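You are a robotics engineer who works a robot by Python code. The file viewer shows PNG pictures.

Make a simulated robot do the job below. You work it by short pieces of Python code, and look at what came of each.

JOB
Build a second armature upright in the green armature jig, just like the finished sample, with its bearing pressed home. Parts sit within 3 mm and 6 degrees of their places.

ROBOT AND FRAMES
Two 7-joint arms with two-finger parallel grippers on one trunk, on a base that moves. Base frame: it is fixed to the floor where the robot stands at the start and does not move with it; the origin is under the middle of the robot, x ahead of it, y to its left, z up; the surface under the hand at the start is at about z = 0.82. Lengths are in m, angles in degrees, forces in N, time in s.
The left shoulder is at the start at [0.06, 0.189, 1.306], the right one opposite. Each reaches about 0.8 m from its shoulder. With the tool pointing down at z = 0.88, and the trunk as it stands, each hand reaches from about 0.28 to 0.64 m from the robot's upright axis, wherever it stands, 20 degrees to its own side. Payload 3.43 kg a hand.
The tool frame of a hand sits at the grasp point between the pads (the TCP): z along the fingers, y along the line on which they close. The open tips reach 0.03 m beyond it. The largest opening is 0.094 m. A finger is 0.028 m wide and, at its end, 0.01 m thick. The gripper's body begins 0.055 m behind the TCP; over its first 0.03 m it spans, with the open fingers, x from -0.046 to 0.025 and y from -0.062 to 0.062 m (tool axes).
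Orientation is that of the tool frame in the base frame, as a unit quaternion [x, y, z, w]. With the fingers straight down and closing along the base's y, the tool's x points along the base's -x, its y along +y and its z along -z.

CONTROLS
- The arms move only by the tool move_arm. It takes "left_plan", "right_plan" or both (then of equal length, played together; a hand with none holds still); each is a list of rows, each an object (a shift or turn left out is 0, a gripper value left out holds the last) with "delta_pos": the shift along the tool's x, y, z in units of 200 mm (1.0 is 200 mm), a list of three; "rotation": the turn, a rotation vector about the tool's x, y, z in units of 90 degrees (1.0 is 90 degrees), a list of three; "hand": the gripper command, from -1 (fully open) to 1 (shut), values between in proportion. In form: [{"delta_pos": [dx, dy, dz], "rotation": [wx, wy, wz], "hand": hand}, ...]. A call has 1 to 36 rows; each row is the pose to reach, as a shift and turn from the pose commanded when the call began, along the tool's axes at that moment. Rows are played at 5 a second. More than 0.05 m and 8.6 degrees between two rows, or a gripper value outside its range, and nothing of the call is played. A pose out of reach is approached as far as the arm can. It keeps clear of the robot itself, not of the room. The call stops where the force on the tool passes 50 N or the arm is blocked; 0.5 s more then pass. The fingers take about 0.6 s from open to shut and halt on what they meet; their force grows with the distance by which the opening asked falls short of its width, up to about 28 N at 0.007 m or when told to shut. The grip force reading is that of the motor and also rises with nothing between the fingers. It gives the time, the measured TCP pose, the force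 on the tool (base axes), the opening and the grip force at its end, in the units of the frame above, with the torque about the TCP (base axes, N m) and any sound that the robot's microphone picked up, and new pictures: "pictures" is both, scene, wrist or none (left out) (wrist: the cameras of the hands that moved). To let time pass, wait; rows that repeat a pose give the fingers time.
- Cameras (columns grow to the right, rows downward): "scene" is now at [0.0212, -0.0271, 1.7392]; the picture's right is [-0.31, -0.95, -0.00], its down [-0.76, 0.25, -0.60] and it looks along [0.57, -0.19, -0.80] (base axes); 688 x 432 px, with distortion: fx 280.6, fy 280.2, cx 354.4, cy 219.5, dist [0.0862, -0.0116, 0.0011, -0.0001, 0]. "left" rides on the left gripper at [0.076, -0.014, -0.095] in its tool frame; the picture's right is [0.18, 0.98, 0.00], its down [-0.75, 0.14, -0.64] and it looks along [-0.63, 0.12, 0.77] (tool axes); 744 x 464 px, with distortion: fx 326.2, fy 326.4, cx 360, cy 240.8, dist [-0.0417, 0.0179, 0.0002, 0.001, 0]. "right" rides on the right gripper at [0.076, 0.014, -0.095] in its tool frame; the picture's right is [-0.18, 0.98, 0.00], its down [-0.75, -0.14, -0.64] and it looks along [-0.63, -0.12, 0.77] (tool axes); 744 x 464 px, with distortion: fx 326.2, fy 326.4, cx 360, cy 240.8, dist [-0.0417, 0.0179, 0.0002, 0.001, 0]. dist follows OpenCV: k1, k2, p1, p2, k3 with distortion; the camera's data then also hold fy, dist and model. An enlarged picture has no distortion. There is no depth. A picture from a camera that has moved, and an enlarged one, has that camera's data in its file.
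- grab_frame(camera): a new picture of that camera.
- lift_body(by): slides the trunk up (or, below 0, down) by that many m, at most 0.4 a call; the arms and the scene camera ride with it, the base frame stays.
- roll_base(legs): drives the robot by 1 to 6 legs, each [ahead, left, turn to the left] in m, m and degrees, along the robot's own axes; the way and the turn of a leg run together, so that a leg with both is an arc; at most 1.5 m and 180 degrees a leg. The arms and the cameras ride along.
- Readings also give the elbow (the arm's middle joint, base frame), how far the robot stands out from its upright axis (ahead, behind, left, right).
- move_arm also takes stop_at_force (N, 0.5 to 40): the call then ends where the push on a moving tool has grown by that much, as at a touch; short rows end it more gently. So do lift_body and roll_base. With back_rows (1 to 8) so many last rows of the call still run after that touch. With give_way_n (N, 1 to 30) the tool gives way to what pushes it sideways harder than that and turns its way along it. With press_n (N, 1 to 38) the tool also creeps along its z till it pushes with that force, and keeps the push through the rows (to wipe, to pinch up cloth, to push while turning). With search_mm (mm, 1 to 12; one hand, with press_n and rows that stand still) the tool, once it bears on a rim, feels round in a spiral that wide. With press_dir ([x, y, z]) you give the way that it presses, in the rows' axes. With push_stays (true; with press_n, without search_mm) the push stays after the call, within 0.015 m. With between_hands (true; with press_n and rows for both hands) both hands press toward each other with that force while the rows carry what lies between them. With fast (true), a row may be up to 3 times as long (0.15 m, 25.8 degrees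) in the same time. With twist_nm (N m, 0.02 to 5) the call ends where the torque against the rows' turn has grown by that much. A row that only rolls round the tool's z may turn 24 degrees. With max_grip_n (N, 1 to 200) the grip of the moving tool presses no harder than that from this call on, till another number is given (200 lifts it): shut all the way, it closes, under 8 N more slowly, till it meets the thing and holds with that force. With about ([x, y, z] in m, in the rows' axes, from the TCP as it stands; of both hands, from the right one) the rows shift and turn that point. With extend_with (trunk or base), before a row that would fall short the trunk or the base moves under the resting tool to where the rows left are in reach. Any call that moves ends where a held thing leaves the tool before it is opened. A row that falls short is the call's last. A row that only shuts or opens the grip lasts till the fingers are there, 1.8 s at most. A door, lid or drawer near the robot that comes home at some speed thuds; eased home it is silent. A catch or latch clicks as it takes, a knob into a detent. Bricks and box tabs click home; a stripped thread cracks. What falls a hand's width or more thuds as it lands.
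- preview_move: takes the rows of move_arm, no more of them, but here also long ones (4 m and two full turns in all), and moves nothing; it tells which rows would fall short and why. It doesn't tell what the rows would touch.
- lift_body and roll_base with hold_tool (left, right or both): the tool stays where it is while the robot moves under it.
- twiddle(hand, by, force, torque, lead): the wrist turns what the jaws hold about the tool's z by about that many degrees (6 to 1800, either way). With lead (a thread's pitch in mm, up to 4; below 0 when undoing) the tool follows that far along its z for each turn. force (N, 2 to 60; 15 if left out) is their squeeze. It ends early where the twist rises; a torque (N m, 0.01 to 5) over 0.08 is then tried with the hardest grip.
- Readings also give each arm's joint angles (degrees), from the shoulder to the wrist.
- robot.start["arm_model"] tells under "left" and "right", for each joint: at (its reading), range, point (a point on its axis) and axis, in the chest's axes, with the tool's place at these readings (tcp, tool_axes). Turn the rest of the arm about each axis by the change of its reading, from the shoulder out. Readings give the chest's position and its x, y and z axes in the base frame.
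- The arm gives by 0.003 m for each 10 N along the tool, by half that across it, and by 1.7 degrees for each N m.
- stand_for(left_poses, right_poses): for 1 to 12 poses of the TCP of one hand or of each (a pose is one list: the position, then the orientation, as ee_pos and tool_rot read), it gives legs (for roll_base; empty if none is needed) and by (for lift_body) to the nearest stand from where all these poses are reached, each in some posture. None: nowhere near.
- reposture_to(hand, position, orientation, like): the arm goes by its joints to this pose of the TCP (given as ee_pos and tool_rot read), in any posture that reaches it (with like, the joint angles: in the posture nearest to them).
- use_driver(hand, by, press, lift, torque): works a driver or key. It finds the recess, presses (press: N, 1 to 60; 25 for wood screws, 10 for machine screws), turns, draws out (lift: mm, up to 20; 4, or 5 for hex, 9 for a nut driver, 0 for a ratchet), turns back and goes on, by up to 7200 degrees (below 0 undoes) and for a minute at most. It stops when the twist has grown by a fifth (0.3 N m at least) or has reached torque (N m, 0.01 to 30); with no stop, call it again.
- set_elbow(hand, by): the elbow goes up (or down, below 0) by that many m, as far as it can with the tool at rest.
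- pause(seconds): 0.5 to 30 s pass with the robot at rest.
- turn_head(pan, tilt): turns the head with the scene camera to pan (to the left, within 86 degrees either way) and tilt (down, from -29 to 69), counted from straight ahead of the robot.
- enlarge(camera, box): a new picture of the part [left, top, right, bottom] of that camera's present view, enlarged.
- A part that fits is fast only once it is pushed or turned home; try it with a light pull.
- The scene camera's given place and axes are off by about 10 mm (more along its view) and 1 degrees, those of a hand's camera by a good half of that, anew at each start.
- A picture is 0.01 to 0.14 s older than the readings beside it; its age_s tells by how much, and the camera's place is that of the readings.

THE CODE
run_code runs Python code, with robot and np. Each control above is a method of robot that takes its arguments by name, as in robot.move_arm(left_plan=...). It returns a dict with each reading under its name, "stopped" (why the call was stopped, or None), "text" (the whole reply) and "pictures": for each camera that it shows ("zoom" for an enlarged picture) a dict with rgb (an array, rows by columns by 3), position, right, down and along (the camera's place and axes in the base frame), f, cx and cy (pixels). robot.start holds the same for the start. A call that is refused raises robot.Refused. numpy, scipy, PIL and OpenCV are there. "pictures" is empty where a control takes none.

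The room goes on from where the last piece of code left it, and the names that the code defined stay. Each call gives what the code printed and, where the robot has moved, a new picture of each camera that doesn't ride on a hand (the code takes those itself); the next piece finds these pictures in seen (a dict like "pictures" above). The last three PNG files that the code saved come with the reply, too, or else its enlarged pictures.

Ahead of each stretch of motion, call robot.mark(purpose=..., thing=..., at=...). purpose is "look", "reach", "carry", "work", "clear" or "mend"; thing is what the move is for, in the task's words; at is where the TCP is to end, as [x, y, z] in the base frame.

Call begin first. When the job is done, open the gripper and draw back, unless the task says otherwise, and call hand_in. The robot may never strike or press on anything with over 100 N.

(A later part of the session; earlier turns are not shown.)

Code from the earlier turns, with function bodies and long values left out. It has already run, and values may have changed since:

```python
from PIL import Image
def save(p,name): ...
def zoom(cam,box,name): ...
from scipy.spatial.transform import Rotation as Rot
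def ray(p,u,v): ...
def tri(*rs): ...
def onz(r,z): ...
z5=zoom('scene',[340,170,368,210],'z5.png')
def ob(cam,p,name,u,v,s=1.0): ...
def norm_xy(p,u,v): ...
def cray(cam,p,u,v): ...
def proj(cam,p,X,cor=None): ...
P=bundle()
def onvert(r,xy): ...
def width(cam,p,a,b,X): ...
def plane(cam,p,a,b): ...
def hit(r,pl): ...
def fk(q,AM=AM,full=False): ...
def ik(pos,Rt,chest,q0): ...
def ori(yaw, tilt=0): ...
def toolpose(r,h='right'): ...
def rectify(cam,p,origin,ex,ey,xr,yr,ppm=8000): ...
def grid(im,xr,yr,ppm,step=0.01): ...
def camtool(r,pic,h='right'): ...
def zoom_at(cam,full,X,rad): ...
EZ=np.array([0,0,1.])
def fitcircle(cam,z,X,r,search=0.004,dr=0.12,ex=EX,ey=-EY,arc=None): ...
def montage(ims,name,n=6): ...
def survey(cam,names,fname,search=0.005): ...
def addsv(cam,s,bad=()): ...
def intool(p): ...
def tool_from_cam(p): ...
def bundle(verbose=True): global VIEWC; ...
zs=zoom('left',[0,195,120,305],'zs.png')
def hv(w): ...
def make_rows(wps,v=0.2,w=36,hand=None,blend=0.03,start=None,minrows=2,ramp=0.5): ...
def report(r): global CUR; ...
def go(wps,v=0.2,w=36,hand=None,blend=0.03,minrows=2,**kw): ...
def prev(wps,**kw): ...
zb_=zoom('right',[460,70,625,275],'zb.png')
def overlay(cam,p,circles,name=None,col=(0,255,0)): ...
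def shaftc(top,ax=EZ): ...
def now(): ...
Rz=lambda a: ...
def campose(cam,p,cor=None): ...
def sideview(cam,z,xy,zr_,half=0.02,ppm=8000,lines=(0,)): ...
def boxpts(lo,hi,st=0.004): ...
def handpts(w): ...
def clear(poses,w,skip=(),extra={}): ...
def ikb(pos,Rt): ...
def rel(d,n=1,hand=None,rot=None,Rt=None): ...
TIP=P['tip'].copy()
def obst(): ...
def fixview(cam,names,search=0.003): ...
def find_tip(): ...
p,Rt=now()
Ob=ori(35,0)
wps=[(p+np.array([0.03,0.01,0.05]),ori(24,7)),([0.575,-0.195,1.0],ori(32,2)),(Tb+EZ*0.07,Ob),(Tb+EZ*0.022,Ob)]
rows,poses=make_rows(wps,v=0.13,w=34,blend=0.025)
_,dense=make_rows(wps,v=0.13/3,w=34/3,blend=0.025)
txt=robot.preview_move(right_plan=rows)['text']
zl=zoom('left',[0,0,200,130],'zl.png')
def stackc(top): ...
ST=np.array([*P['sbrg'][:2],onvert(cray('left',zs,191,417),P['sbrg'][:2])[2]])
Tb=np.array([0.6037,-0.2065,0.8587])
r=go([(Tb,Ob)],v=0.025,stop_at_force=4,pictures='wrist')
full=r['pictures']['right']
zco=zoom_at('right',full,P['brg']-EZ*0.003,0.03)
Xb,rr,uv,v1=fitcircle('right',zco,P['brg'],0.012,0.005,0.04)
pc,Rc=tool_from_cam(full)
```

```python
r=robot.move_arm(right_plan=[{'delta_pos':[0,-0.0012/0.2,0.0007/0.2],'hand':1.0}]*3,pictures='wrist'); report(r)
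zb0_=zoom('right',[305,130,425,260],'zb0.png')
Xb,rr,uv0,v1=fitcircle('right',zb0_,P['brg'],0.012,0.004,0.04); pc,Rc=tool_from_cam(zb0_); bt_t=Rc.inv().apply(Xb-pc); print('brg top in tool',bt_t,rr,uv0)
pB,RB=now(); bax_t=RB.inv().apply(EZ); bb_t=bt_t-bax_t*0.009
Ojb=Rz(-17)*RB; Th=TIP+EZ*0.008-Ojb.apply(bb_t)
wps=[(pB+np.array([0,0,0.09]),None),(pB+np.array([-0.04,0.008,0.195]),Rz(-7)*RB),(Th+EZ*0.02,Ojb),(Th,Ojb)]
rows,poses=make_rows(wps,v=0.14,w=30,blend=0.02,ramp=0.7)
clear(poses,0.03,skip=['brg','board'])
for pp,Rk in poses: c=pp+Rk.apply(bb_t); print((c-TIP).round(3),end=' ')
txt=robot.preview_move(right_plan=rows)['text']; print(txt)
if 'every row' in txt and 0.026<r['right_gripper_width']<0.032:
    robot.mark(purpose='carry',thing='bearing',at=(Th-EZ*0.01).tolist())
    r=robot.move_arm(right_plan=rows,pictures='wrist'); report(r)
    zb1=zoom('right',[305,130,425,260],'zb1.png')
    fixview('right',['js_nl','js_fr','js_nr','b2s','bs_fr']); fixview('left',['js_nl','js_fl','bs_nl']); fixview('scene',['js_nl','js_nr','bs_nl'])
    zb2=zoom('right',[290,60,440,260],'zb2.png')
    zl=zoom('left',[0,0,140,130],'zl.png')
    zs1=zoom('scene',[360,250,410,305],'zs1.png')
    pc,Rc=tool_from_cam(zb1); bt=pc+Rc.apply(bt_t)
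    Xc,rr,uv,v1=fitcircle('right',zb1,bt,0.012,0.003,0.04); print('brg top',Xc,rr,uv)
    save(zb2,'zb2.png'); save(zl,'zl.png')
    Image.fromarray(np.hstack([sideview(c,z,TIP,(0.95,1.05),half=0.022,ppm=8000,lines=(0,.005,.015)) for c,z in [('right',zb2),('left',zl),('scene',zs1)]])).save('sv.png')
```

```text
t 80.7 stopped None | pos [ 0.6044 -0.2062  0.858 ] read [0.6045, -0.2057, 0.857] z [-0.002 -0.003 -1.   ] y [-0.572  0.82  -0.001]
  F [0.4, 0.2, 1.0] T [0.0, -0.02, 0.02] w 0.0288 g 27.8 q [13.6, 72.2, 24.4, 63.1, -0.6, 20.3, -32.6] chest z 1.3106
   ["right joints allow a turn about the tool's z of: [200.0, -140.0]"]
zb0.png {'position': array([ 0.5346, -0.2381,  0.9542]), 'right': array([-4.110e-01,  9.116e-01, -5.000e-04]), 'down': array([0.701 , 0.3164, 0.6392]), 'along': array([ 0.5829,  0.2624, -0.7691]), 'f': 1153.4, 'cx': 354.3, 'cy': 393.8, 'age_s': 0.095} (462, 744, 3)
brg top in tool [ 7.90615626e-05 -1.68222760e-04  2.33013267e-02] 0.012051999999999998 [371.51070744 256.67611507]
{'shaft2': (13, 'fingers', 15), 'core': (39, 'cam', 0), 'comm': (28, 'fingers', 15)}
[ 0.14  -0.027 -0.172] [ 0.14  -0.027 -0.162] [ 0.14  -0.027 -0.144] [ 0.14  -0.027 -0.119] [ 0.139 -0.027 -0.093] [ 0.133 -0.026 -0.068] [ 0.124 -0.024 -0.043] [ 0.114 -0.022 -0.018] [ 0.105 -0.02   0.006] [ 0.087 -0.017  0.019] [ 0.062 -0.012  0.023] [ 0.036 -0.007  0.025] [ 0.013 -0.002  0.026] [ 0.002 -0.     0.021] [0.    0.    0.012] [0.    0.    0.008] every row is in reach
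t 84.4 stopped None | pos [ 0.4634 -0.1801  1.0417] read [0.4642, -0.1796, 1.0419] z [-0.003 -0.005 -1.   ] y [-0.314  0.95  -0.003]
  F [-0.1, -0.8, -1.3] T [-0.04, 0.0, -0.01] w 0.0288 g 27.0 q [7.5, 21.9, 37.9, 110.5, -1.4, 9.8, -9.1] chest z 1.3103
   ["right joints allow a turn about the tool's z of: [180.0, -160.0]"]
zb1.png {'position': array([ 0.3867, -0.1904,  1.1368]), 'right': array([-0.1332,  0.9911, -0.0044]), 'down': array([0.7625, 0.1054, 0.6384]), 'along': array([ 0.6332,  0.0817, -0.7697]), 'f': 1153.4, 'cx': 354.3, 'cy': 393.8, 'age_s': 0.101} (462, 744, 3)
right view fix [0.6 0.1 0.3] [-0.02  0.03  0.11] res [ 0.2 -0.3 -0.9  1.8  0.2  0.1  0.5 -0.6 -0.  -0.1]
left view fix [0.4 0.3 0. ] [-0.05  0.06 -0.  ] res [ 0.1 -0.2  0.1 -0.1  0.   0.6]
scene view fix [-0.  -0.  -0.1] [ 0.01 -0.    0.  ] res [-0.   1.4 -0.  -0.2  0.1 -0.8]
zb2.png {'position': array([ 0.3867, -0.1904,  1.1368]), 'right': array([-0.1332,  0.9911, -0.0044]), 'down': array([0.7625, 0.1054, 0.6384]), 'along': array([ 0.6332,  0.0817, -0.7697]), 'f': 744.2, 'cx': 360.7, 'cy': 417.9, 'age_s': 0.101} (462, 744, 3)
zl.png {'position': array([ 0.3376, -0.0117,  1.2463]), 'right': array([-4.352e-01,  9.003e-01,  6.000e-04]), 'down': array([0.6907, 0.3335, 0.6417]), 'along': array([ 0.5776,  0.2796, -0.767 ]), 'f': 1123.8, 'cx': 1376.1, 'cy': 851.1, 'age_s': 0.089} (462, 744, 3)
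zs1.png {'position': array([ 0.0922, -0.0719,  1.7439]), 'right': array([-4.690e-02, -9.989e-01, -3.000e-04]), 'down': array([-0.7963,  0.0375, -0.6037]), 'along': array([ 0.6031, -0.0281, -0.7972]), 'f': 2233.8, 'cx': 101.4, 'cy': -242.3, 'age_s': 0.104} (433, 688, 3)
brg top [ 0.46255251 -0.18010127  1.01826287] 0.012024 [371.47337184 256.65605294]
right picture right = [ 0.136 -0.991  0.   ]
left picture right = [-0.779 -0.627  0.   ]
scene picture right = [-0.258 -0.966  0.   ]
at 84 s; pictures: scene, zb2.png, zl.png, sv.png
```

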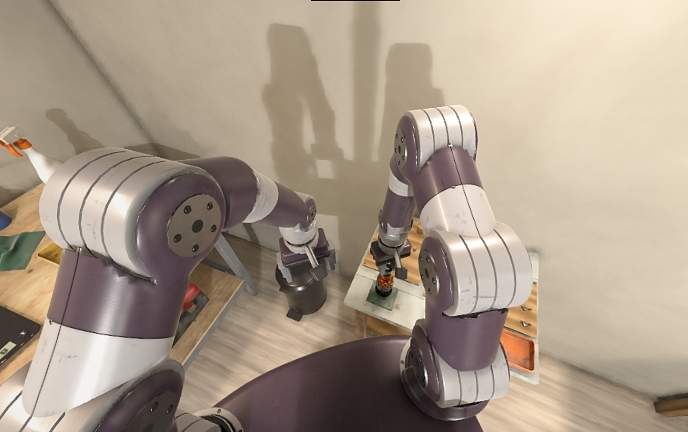

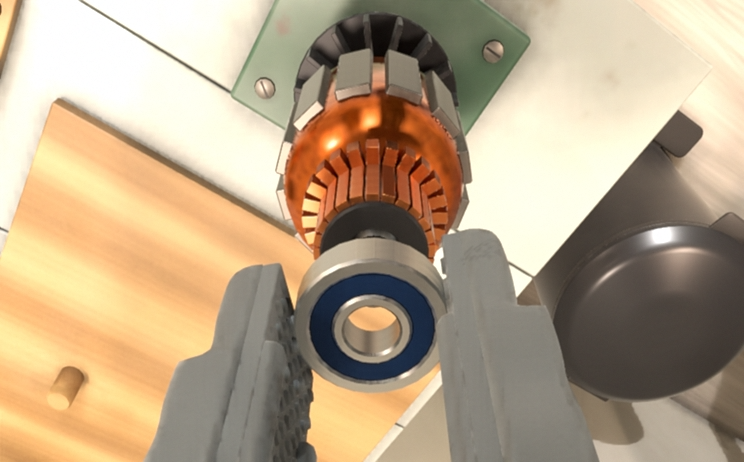

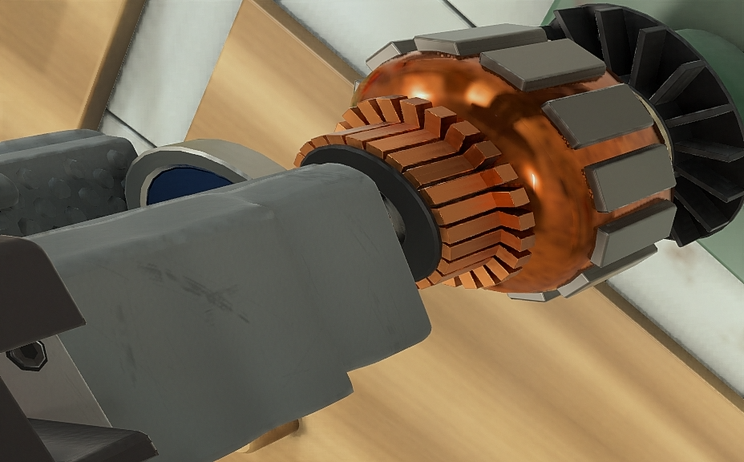

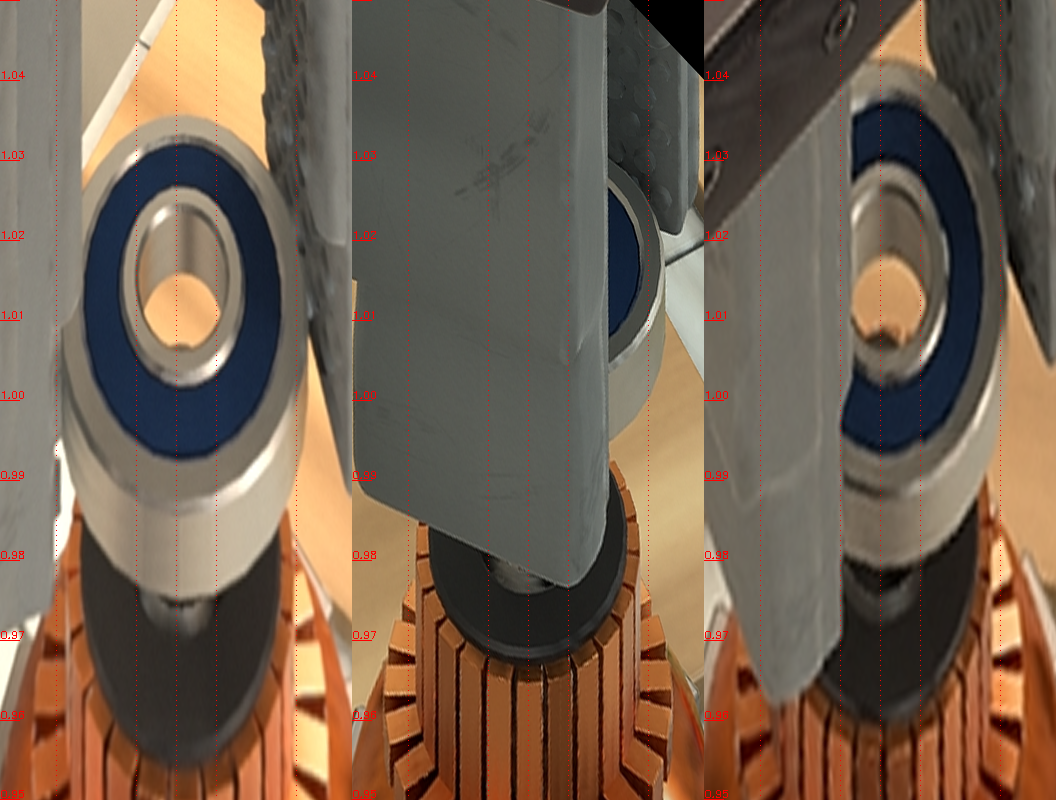

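```python
p,Rt=now(); c=np.array([0.00195,0.0005,0])
Rl=Rot.align_vectors([EZ],[Rt.apply(bax_t)])[0]*Rt
pl=p+Rt.apply(bb_t)-Rl.apply(bb_t)
r=go([(pl+c-EZ*0.004,Rl),(pl+c-EZ*0.025,Rl)],v=0.012,blend=0.001,stop_at_force=5,pictures='wrist')
def look_b():
    global zb1,zb2,zl,zs1
    p,Rt=now(); print('brg top by hand',p+Rt.apply(bt_t))
    zb1=robot.enlarge(camera='right',box=[305,130,425,260])['pictures']['zoom']
    fixview('right',['js_nl','js_fr','b2s','bs_fr']); fixview('left',['js_nl','js_fl','bs_nl']); fixview('scene',['js_nl','js_nr','bs_nl'])
    zb2=robot.enlarge(camera='right',box=[290,60,440,260])['pictures']['zoom']
    zl=robot.enlarge(camera='left',box=[0,0,140,130])['pictures']['zoom']
    zs1=robot.enlarge(camera='scene',box=[360,250,410,305])['pictures']['zoom']
    pc,Rc=tool_from_cam(zb1); bt=pc+Rc.apply(bt_t)
    Xc,rr,uv,v1=fitcircle('right',zb1,bt,0.012,0.004,0.06); print('brg top',Xc,rr,uv,'was',uv0)
    save(zb1,'zb1.png'); save(zl,'zl.png')
    Image.fromarray(np.hstack([sideview(c,z,TIP,(0.93,1.03),half=0.022,ppm=8000,lines=(0,.005,.015)) for c,z in [('right',zb2),('left',zl),('scene',zs1)]])).save('sv.png')
look_b()
```

```text
t 87.6 stopped None | pos [ 0.4659 -0.1781  1.0178] read [0.4664, -0.1785, 1.018] z [-0.002 -0.004 -1.   ] y [-0.314  0.949 -0.003]
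  F [-0.2, -0.5, 3.5] T [-0.07, 0.0, -0.04] w 0.0288 g 28.1 q [7.3, 26.2, 39.4, 107.5, -2.2, 7.1, -8.1] chest z 1.3104
   ["right joints allow a turn about the tool's z of: [180.0, -320.0]"]
brg top by hand [ 0.46582289 -0.1784212   0.99450854]
right view fix [-1.1 -0.6  0.1] [ 0.05 -0.07  0.07] res [ 0.  -0.4 -1.1  2.   0.5 -0.5 -0.1 -0.2]
left view fix [ 0.6  0.2 -0.1] [-0.05  0.05 -0.  ] res [ 0.1 -0.4  0.  -0.1 -0.   0.8]
scene view fix [-0.   0.   0.1] [-0.01 -0.02 -0.02] res [-0.3  0.4  0.1 -1.   0.1  0.4]
brg top [ 0.46460521 -0.17945441  0.99431739] 0.011982999999999999 [371.45993127 256.49906808] was [371.51070744 256.67611507]
right picture right = [ 0.131 -0.991  0.   ]
left picture right = [-0.779 -0.627  0.   ]
scene picture right = [-0.258 -0.966  0.   ]
at 88 s; pictures: scene, zb1.png, zl.png, sv.png
```

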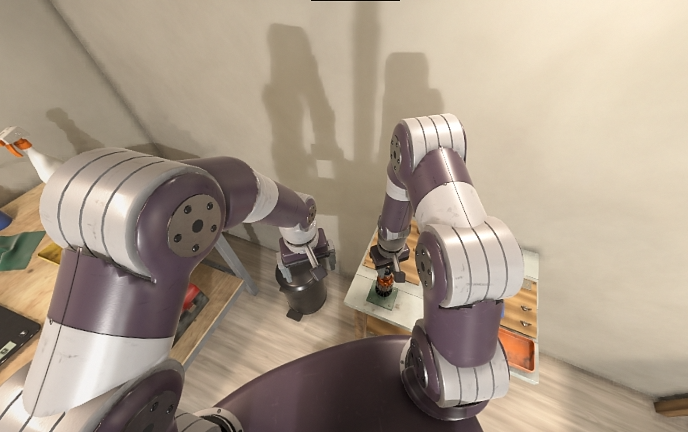

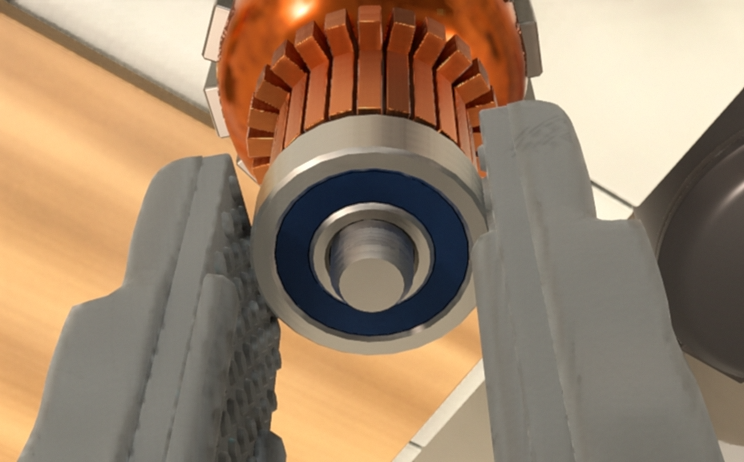

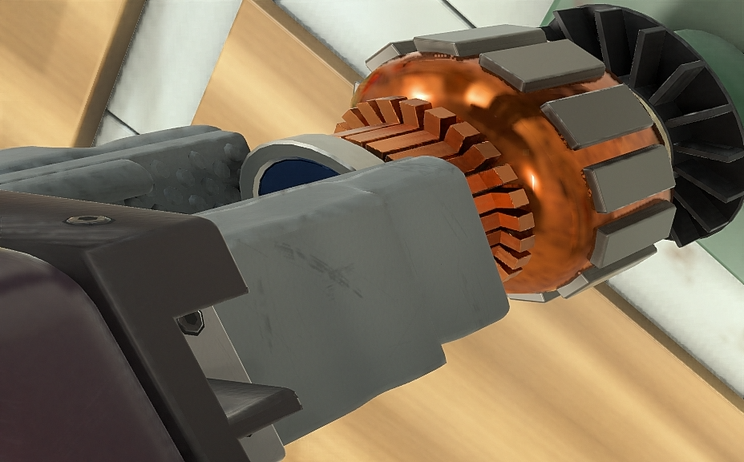

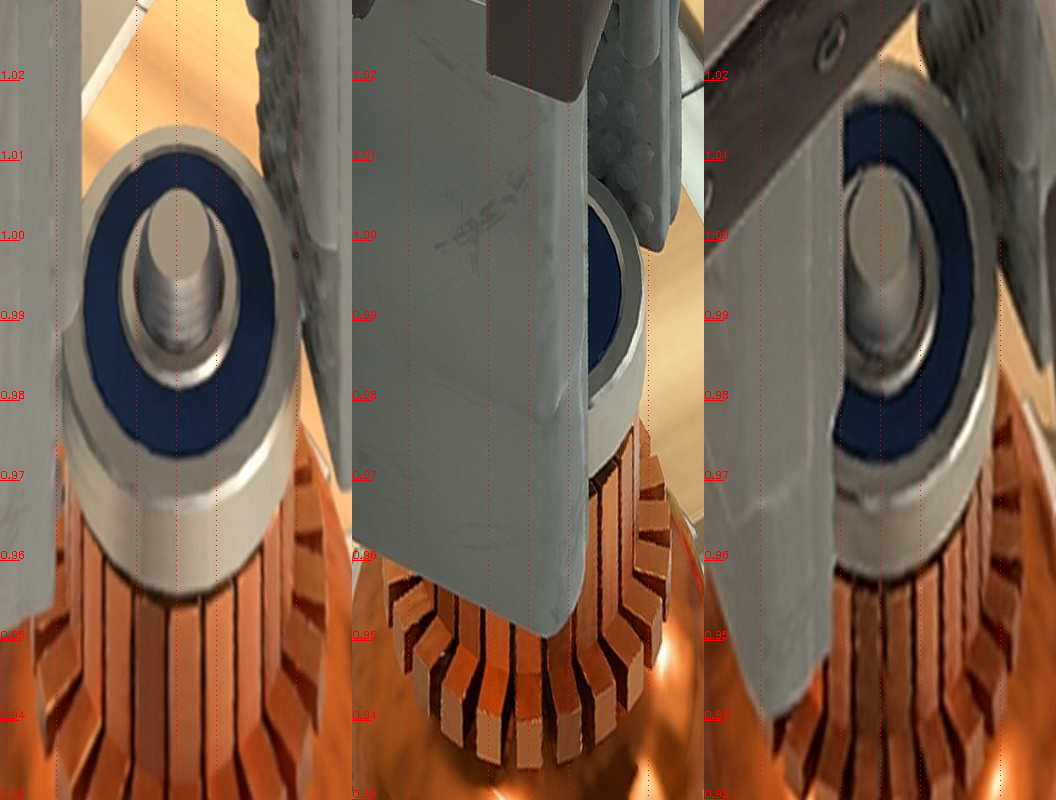

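```python
p,Rt=now()
robot.mark(purpose='work',thing='bearing',at=p.tolist())
r=robot.move_arm(right_plan=[{} for _ in range(10)],press_n=28,pictures='wrist'); report(r)
look_b()
```

```text
t 90.0 stopped None | pos [ 0.466  -0.1778  1.0002] read [0.4664, -0.1777, 1.0008] z [ 0.003 -0.004 -1.   ] y [-0.312  0.95  -0.004]
  F [0.3, -1.6, 21.7] T [-0.02, 0.04, 0.01] w 0.0288 g 27.8 q [7.4, 29.3, 40.6, 105.2, -2.7, 4.7, -7.7] chest z 1.3104
   ["right joints allow a turn about the tool's z of: [340.0, -320.0]", 'heard: snap']
brg top by hand [ 0.46600923 -0.17805685  0.97690305]
right view fix [-0.9 -0.1  0.1] [ 0.08  0.03 -0.02] res [ 0.2 -0.3 -1.3  2.2 -0.1 -0.4  0.4 -0.2]
left view fix [ 0.4 -0.2  1.2] [-0.    0.06  0.11] res [ 0.1  0.9  0.3 -0.3 -0.2 -0.6]
scene view fix [-0.  -0.   0.1] [-0.01 -0.01 -0.02] res [-0.1  0.4 -0.  -1.1  0.1  0.4]
brg top [ 0.46659629 -0.1790465   0.97630659] 0.012667000000000001 [370.03109386 265.0109261 ] was [371.51070744 256.67611507]
right picture right = [ 0.126 -0.992  0.   ]
left picture right = [-0.775 -0.632  0.   ]
scene picture right = [-0.257 -0.966  0.   ]
at 90 s; pictures: scene, zb1.png, zl.png, sv.png
```

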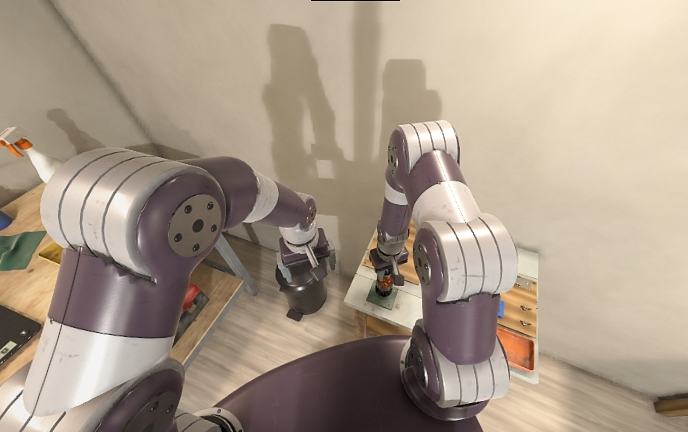

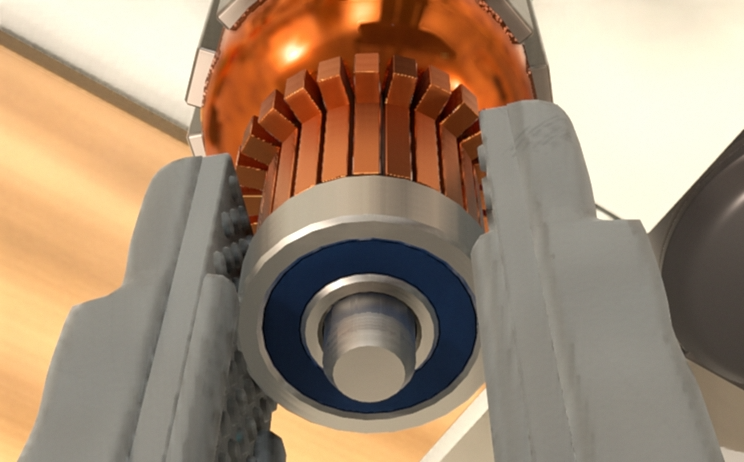

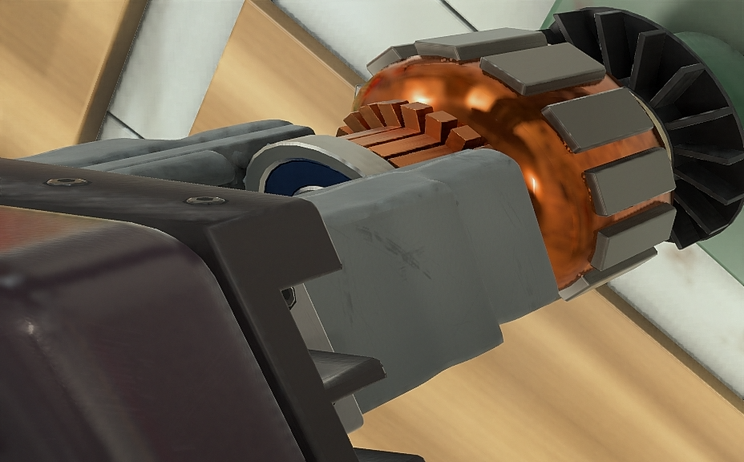

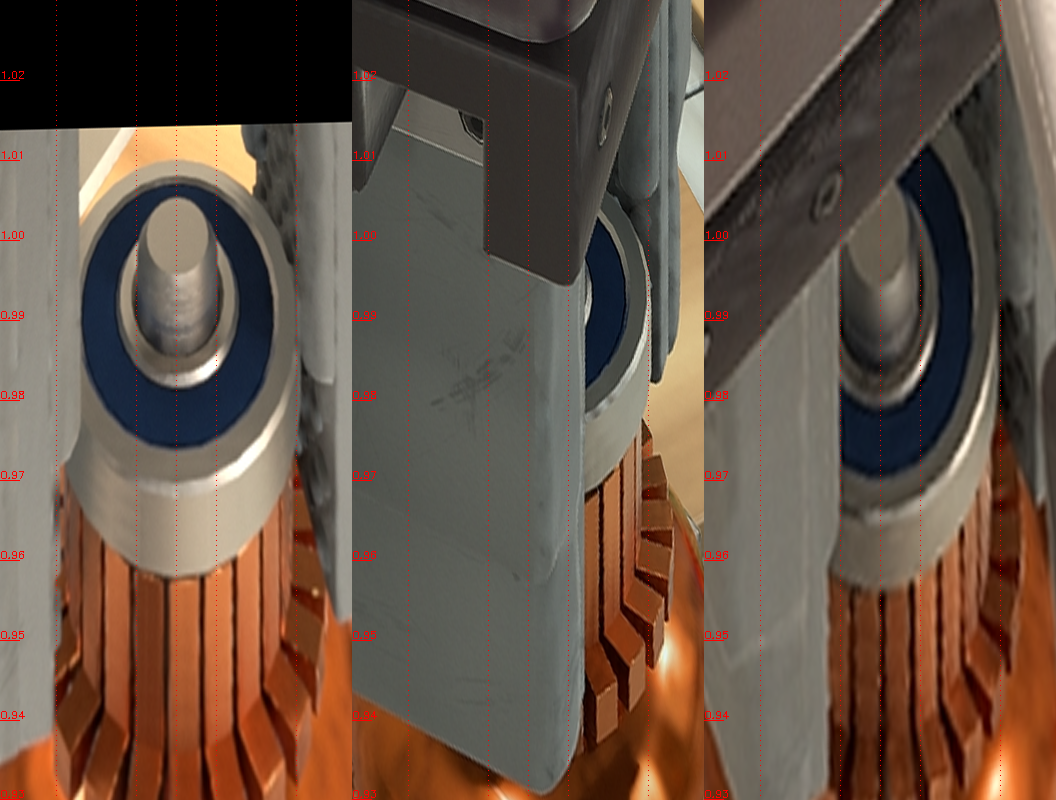

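```python
r=robot.pause(seconds=0.5); report(r); print(r['text'])
```

```text
t 90.5 stopped None | pos [ 0.466  -0.1778  1.0002] read [0.4664, -0.1777, 1.0008] z [ 0.004 -0.003 -1.   ] y [-0.312  0.95  -0.004]
  F [0.1, -0.8, 22.2] T [0.01, 0.06, -0.01] w 0.0288 g 27.9 q [7.4, 29.3, 40.6, 105.3, -2.7, 4.7, -7.7] chest z 1.3103
time: 90.5
left_ee_pos: [0.4055, 0.0226, 1.153]
left_tool_rot: [-0.132, 0.991, -0.001, 0.0]
left_wrist_force: [0.1, 0.0, 0.2]
left_mean force: [-0.15, -0.1, -0.19]
left_torque: [-0.01, 0.01, 0.01]
left_gripper_width: 0.094
left_grasp_force: 0.0
left_joint angles: [-35.6, 16.7, 23.4, 105.6, 0.0, 34.3, 35.5]
left_elbow: [0.2352, 0.0892, 1.5628]
right_ee_pos: [0.4664, -0.1777, 1.0008]
right_tool_rot: [-0.158, 0.987, -0.002, 0.002]
right_wrist_force: [0.1, -0.8, 22.2]
right_mean force: [-0.04, -1.71, 22.28]
right_torque: [0.01, 0.06, -0.01]
right_gripper_width: 0.0288
right_grasp_force: 27.9
right_joint angles: [7.4, 29.3, 40.6, 105.3, -2.7, 4.7, -7.7]
right_elbow: [0.4092, -0.1839, 1.47]
trunk travel left (down, up): [-0.883, 0.107]
robot x, y, heading: [0.0627, -0.0522, 15.4]
stands out: [0.404, 0.248, 0.28, 0.277]
chest position: [0.0644, -0.0514, 1.3103]
chest axes: [[0.9648, 0.2631, 0.0001], [-0.2631, 0.9648, 0.0001], [-0.0001, -0.0001, 1.0]]
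head pan, tilt: [-17.9, 52.8]
at 90 s; pictures: scene
```

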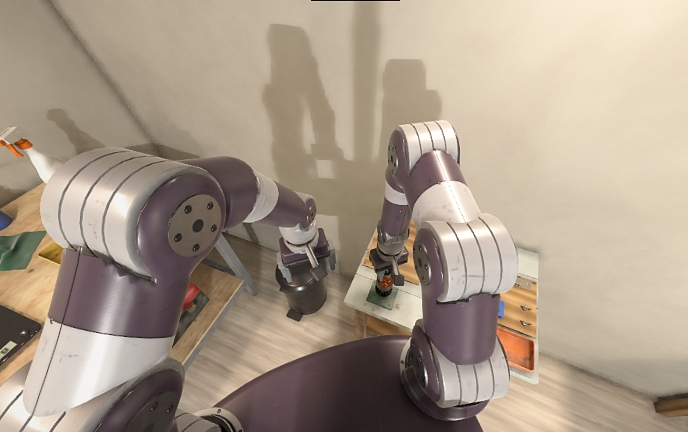

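```python
robot.mark(purpose='work',thing='bearing',at=(now()[0]+EZ*0.001).tolist())
rows=[{'delta_pos':[0,0,-d/0.2]} for d in (0.002,0.005,0.0073,0.0083,0.0083,0.0083)]
r=robot.move_arm(right_plan=rows,pictures='wrist'); report(r); print(r.get('right_mean force'))
look_b()
```

```text
t 91.7 stopped None | pos [ 0.4655 -0.1782  1.    ] read [0.4661, -0.1778, 1.0009] z [-0.001 -0.004 -1.   ] y [-0.311  0.95  -0.003]
  F [1.1, -0.2, -3.7] T [-0.02, 0.02, 0.02] w 0.0288 g 28.2 q [7.3, 28.9, 40.7, 105.6, -2.9, 4.8, -7.3] chest z 1.3102
   ["right joints allow a turn about the tool's z of: [180.0, -320.0]"]
[0.65, 0.55, -3.76]
brg top by hand [ 0.46542852 -0.17847769  0.97672884]
right view fix [-0.1  0.3 -0.1] [-0.05 -0.05  0.04] res [ 0.3 -0.2 -1.   2.1  0.5 -0.7 -0.1  0.1]
left view fix [ 0.3 -0.1  0.3] [-0.01  0.02  0.08] res [ 0.3  0.2  0.3 -0.1 -0.6 -0.2]
scene view fix [-0.   0.  -0.2] [ 0.01 -0.    0.  ] res [-0.   1.4  0.  -0.1  0.  -0.9]
brg top [ 0.46627542 -0.17894498  0.97585817] 0.012781000000000002 [371.02423073 263.64171504] was [371.51070744 256.67611507]
right picture right = [ 0.127 -0.992  0.   ]
left picture right = [-0.78  -0.625  0.   ]
scene picture right = [-0.258 -0.966  0.   ]
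at 92 s; pictures: scene, zb1.png, zl.png, sv.png
```

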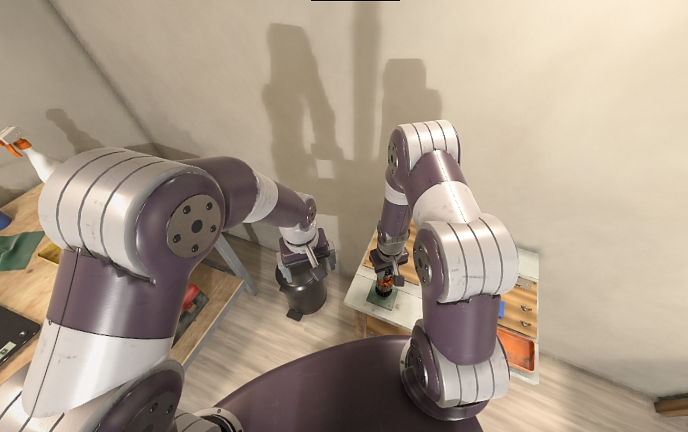

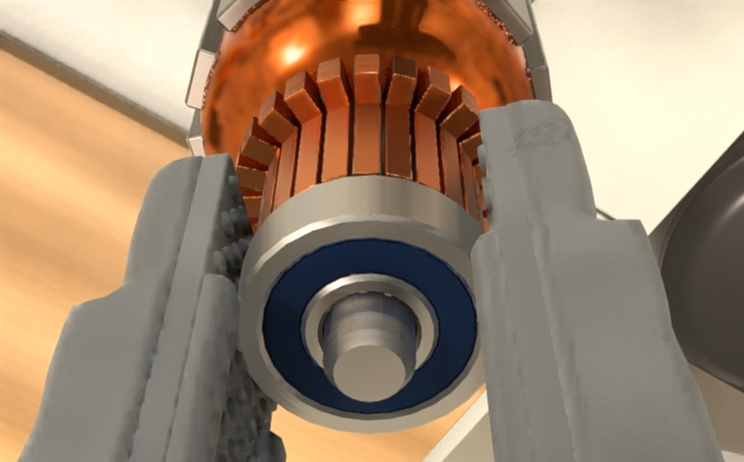

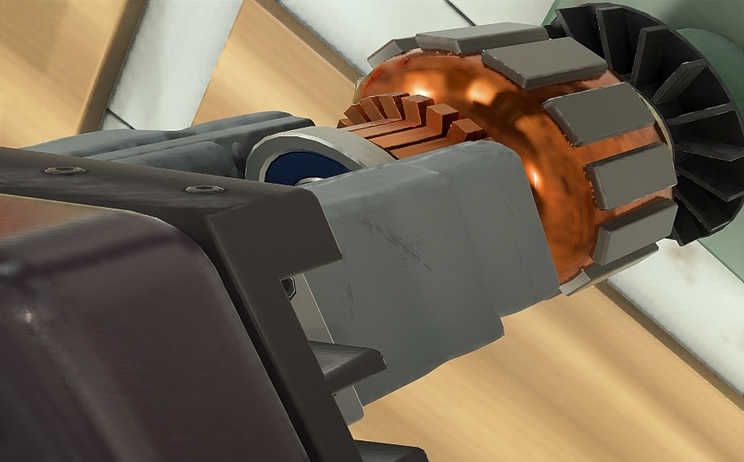

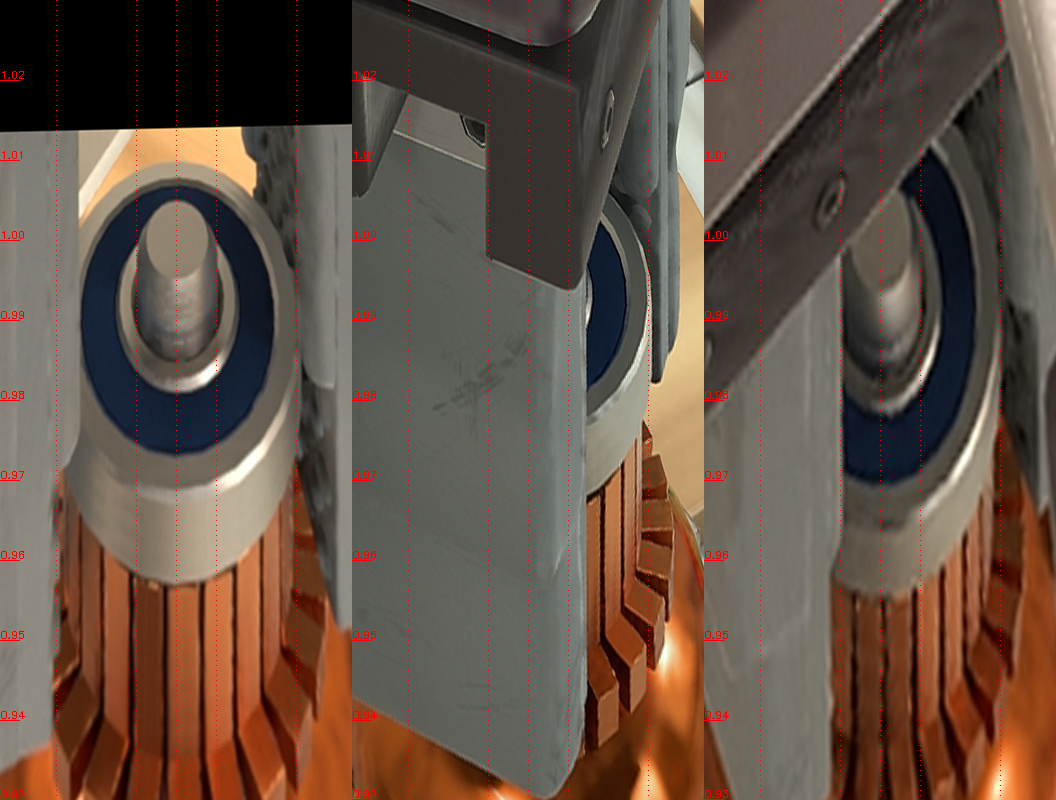

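```python
p,Rt=now(); E=np.array([0.43,-0.215,1.13])
robot.mark(purpose='clear',thing='bearing',at=E.tolist())
r=robot.move_arm(right_plan=[{'hand':-1.0}]); report(r)
r=go([(p+EZ*0.075,None),(E,None)],v=0.13,blend=0.02,pictures='wrist')
fixview('right',['js_nl','js_fr','js_nr','b2s','bs_nl']); fixview('left',['js_nl','js_fl','bs_nl']); fixview('scene',['js_nl','js_nr','bs_nl'])
res={}
ims=[]
for n,X,rad in [('tip',TIP,0.00383),('brg',TIP-EZ*0.008,0.012)]:
    rs=[]
    for cam in ['left','scene','right']:
        full=robot.grab_frame(camera=cam)['pictures'][cam]; z=zoom_at(cam,full,X,0.022)
        Xc,rr,uv,v1=fitcircle(cam,z,X,rad,0.002,0.03); rs.append(cray(cam,z,*uv)); ims.append(v1); print(n,cam,Xc.round(4),round(rr,5))
    res[n]=tri(*rs); print(n,res[n],'left+right only',tri(rs[0],rs[2]))
montage(ims,'tip.png',6)
zl=zoom('left',[0,0,260,310],'zl.png')
zr=zoom('right',[280,60,520,330],'zr.png')
```

```text
t 92.6 stopped None | pos [ 0.4663 -0.1787  1.0011] read [0.4663, -0.1785, 1.001] z [-0.002 -0.002 -1.   ] y [-0.311  0.95  -0.001]
  F [-0.6, 0.2, 0.2] T [0.03, -0.03, -0.03] w 0.0942 g 0.1 q [7.3, 28.9, 40.4, 105.7, -2.0, 5.1, -8.3] chest z 1.3103
   ["right joints allow a turn about the tool's z of: [180.0, -320.0]"]
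t 94.7 stopped None | pos [ 0.4282 -0.2142  1.1292] read [0.4283, -0.2134, 1.13] z [-0.001 -0.001 -1.   ] y [-0.311  0.95  -0.001]
  F [0.6, 0.5, 0.1] T [0.02, -0.02, 0.0] w 0.0942 g 0.0 q [14.3, 3.5, 32.3, 124.3, -0.3, 19.9, -17.0] chest z 1.3105
   ["right joints allow a turn about the tool's z of: [190.0, -150.0]"]
right view fix [ 0.1  0.6 -0.2] [-0.02  0.01 -0.07] res [ 0.2 -0.5 -0.2  1.   1.1  0.3 -1.2  0.2  0.1 -0.6]
left view fix [ 0.3 -0.2  0.2] [-0.    0.01  0.09] res [ 0.3  0.3  0.3 -0.2 -0.5 -0.1]
scene view fix [-0.   0.   0.1] [-0.01 -0.   -0.02] res [-0.1  0.4 -0.  -0.9  0.1  0.3]
tip left [ 0.4643 -0.1792  1.0016] 0.00382
tip scene [ 0.4641 -0.1796  1.0016] 0.00359
tip right [ 0.4642 -0.1796  1.0016] 0.00382
tip (array([ 0.4644, -0.1795,  1.0011]), [0.1, 0.1, 0.1]) left+right only (array([ 0.4644, -0.1795,  1.0012]), [0.1, 0.1])
brg left [ 0.4645 -0.1795  0.9936] 0.01203
brg scene [ 0.4645 -0.1789  0.9936] 0.01205
brg right [ 0.4643 -0.1795  0.9936] 0.01208
brg (array([ 0.4644, -0.1793,  0.9935]), [0.2, 0.4, 0.3]) left+right only (array([ 0.4644, -0.1795,  0.9935]), [0.1, 0.1])
zl.png {'position': array([ 0.3378, -0.0109,  1.2477]), 'right': array([-4.373e-01,  8.993e-01, -3.000e-04]), 'down': array([0.6902, 0.3359, 0.6408]), 'along': array([ 0.5764,  0.28  , -0.7677]), 'f': 473.6, 'cx': 579.8, 'cy': 358.7, 'age_s': 0.109} (462, 744, 3)
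zr.png {'position': array([ 0.352 , -0.2252,  1.2234]), 'right': array([-1.324e-01,  9.912e-01, -5.000e-04]), 'down': array([0.7612, 0.1019, 0.6405]), 'along': array([ 0.6349,  0.0845, -0.768 ]), 'f': 549.9, 'cx': 303.4, 'cy': 309.9, 'age_s': 0.087} (462, 744, 3)
at 95 s; pictures: scene, tip.png, zl.png, zr.png
```

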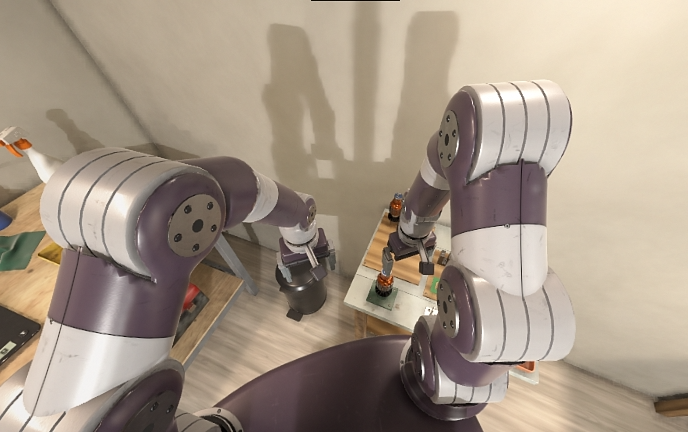

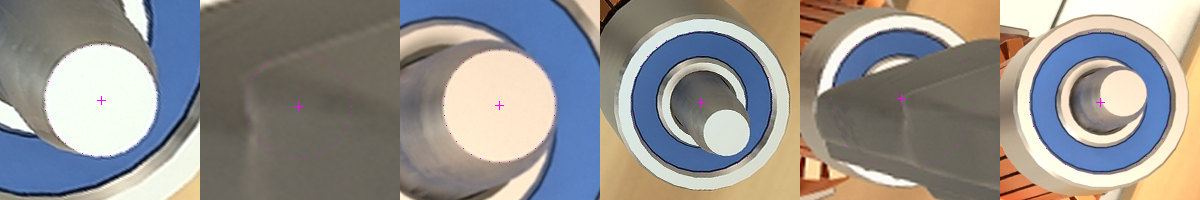

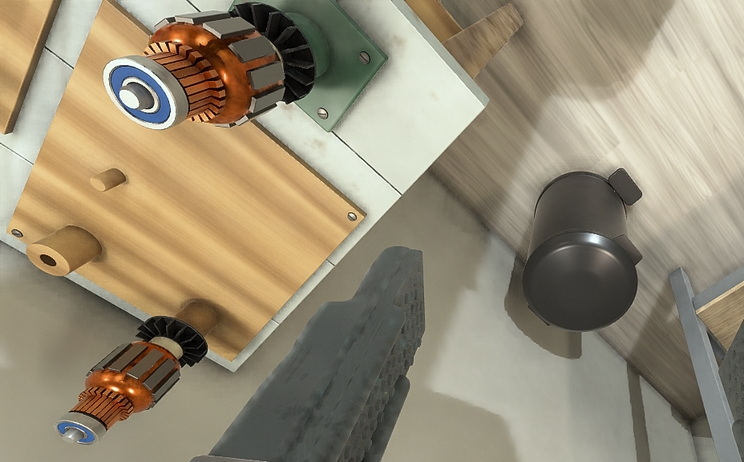

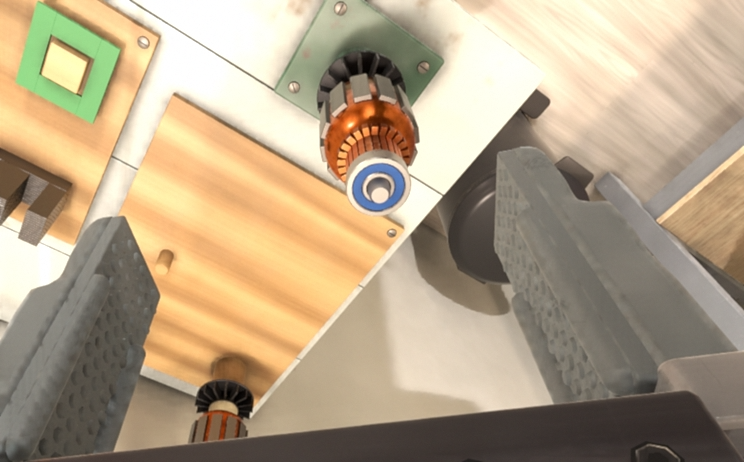

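Request:
hand_in()

```text
Handed in.
```

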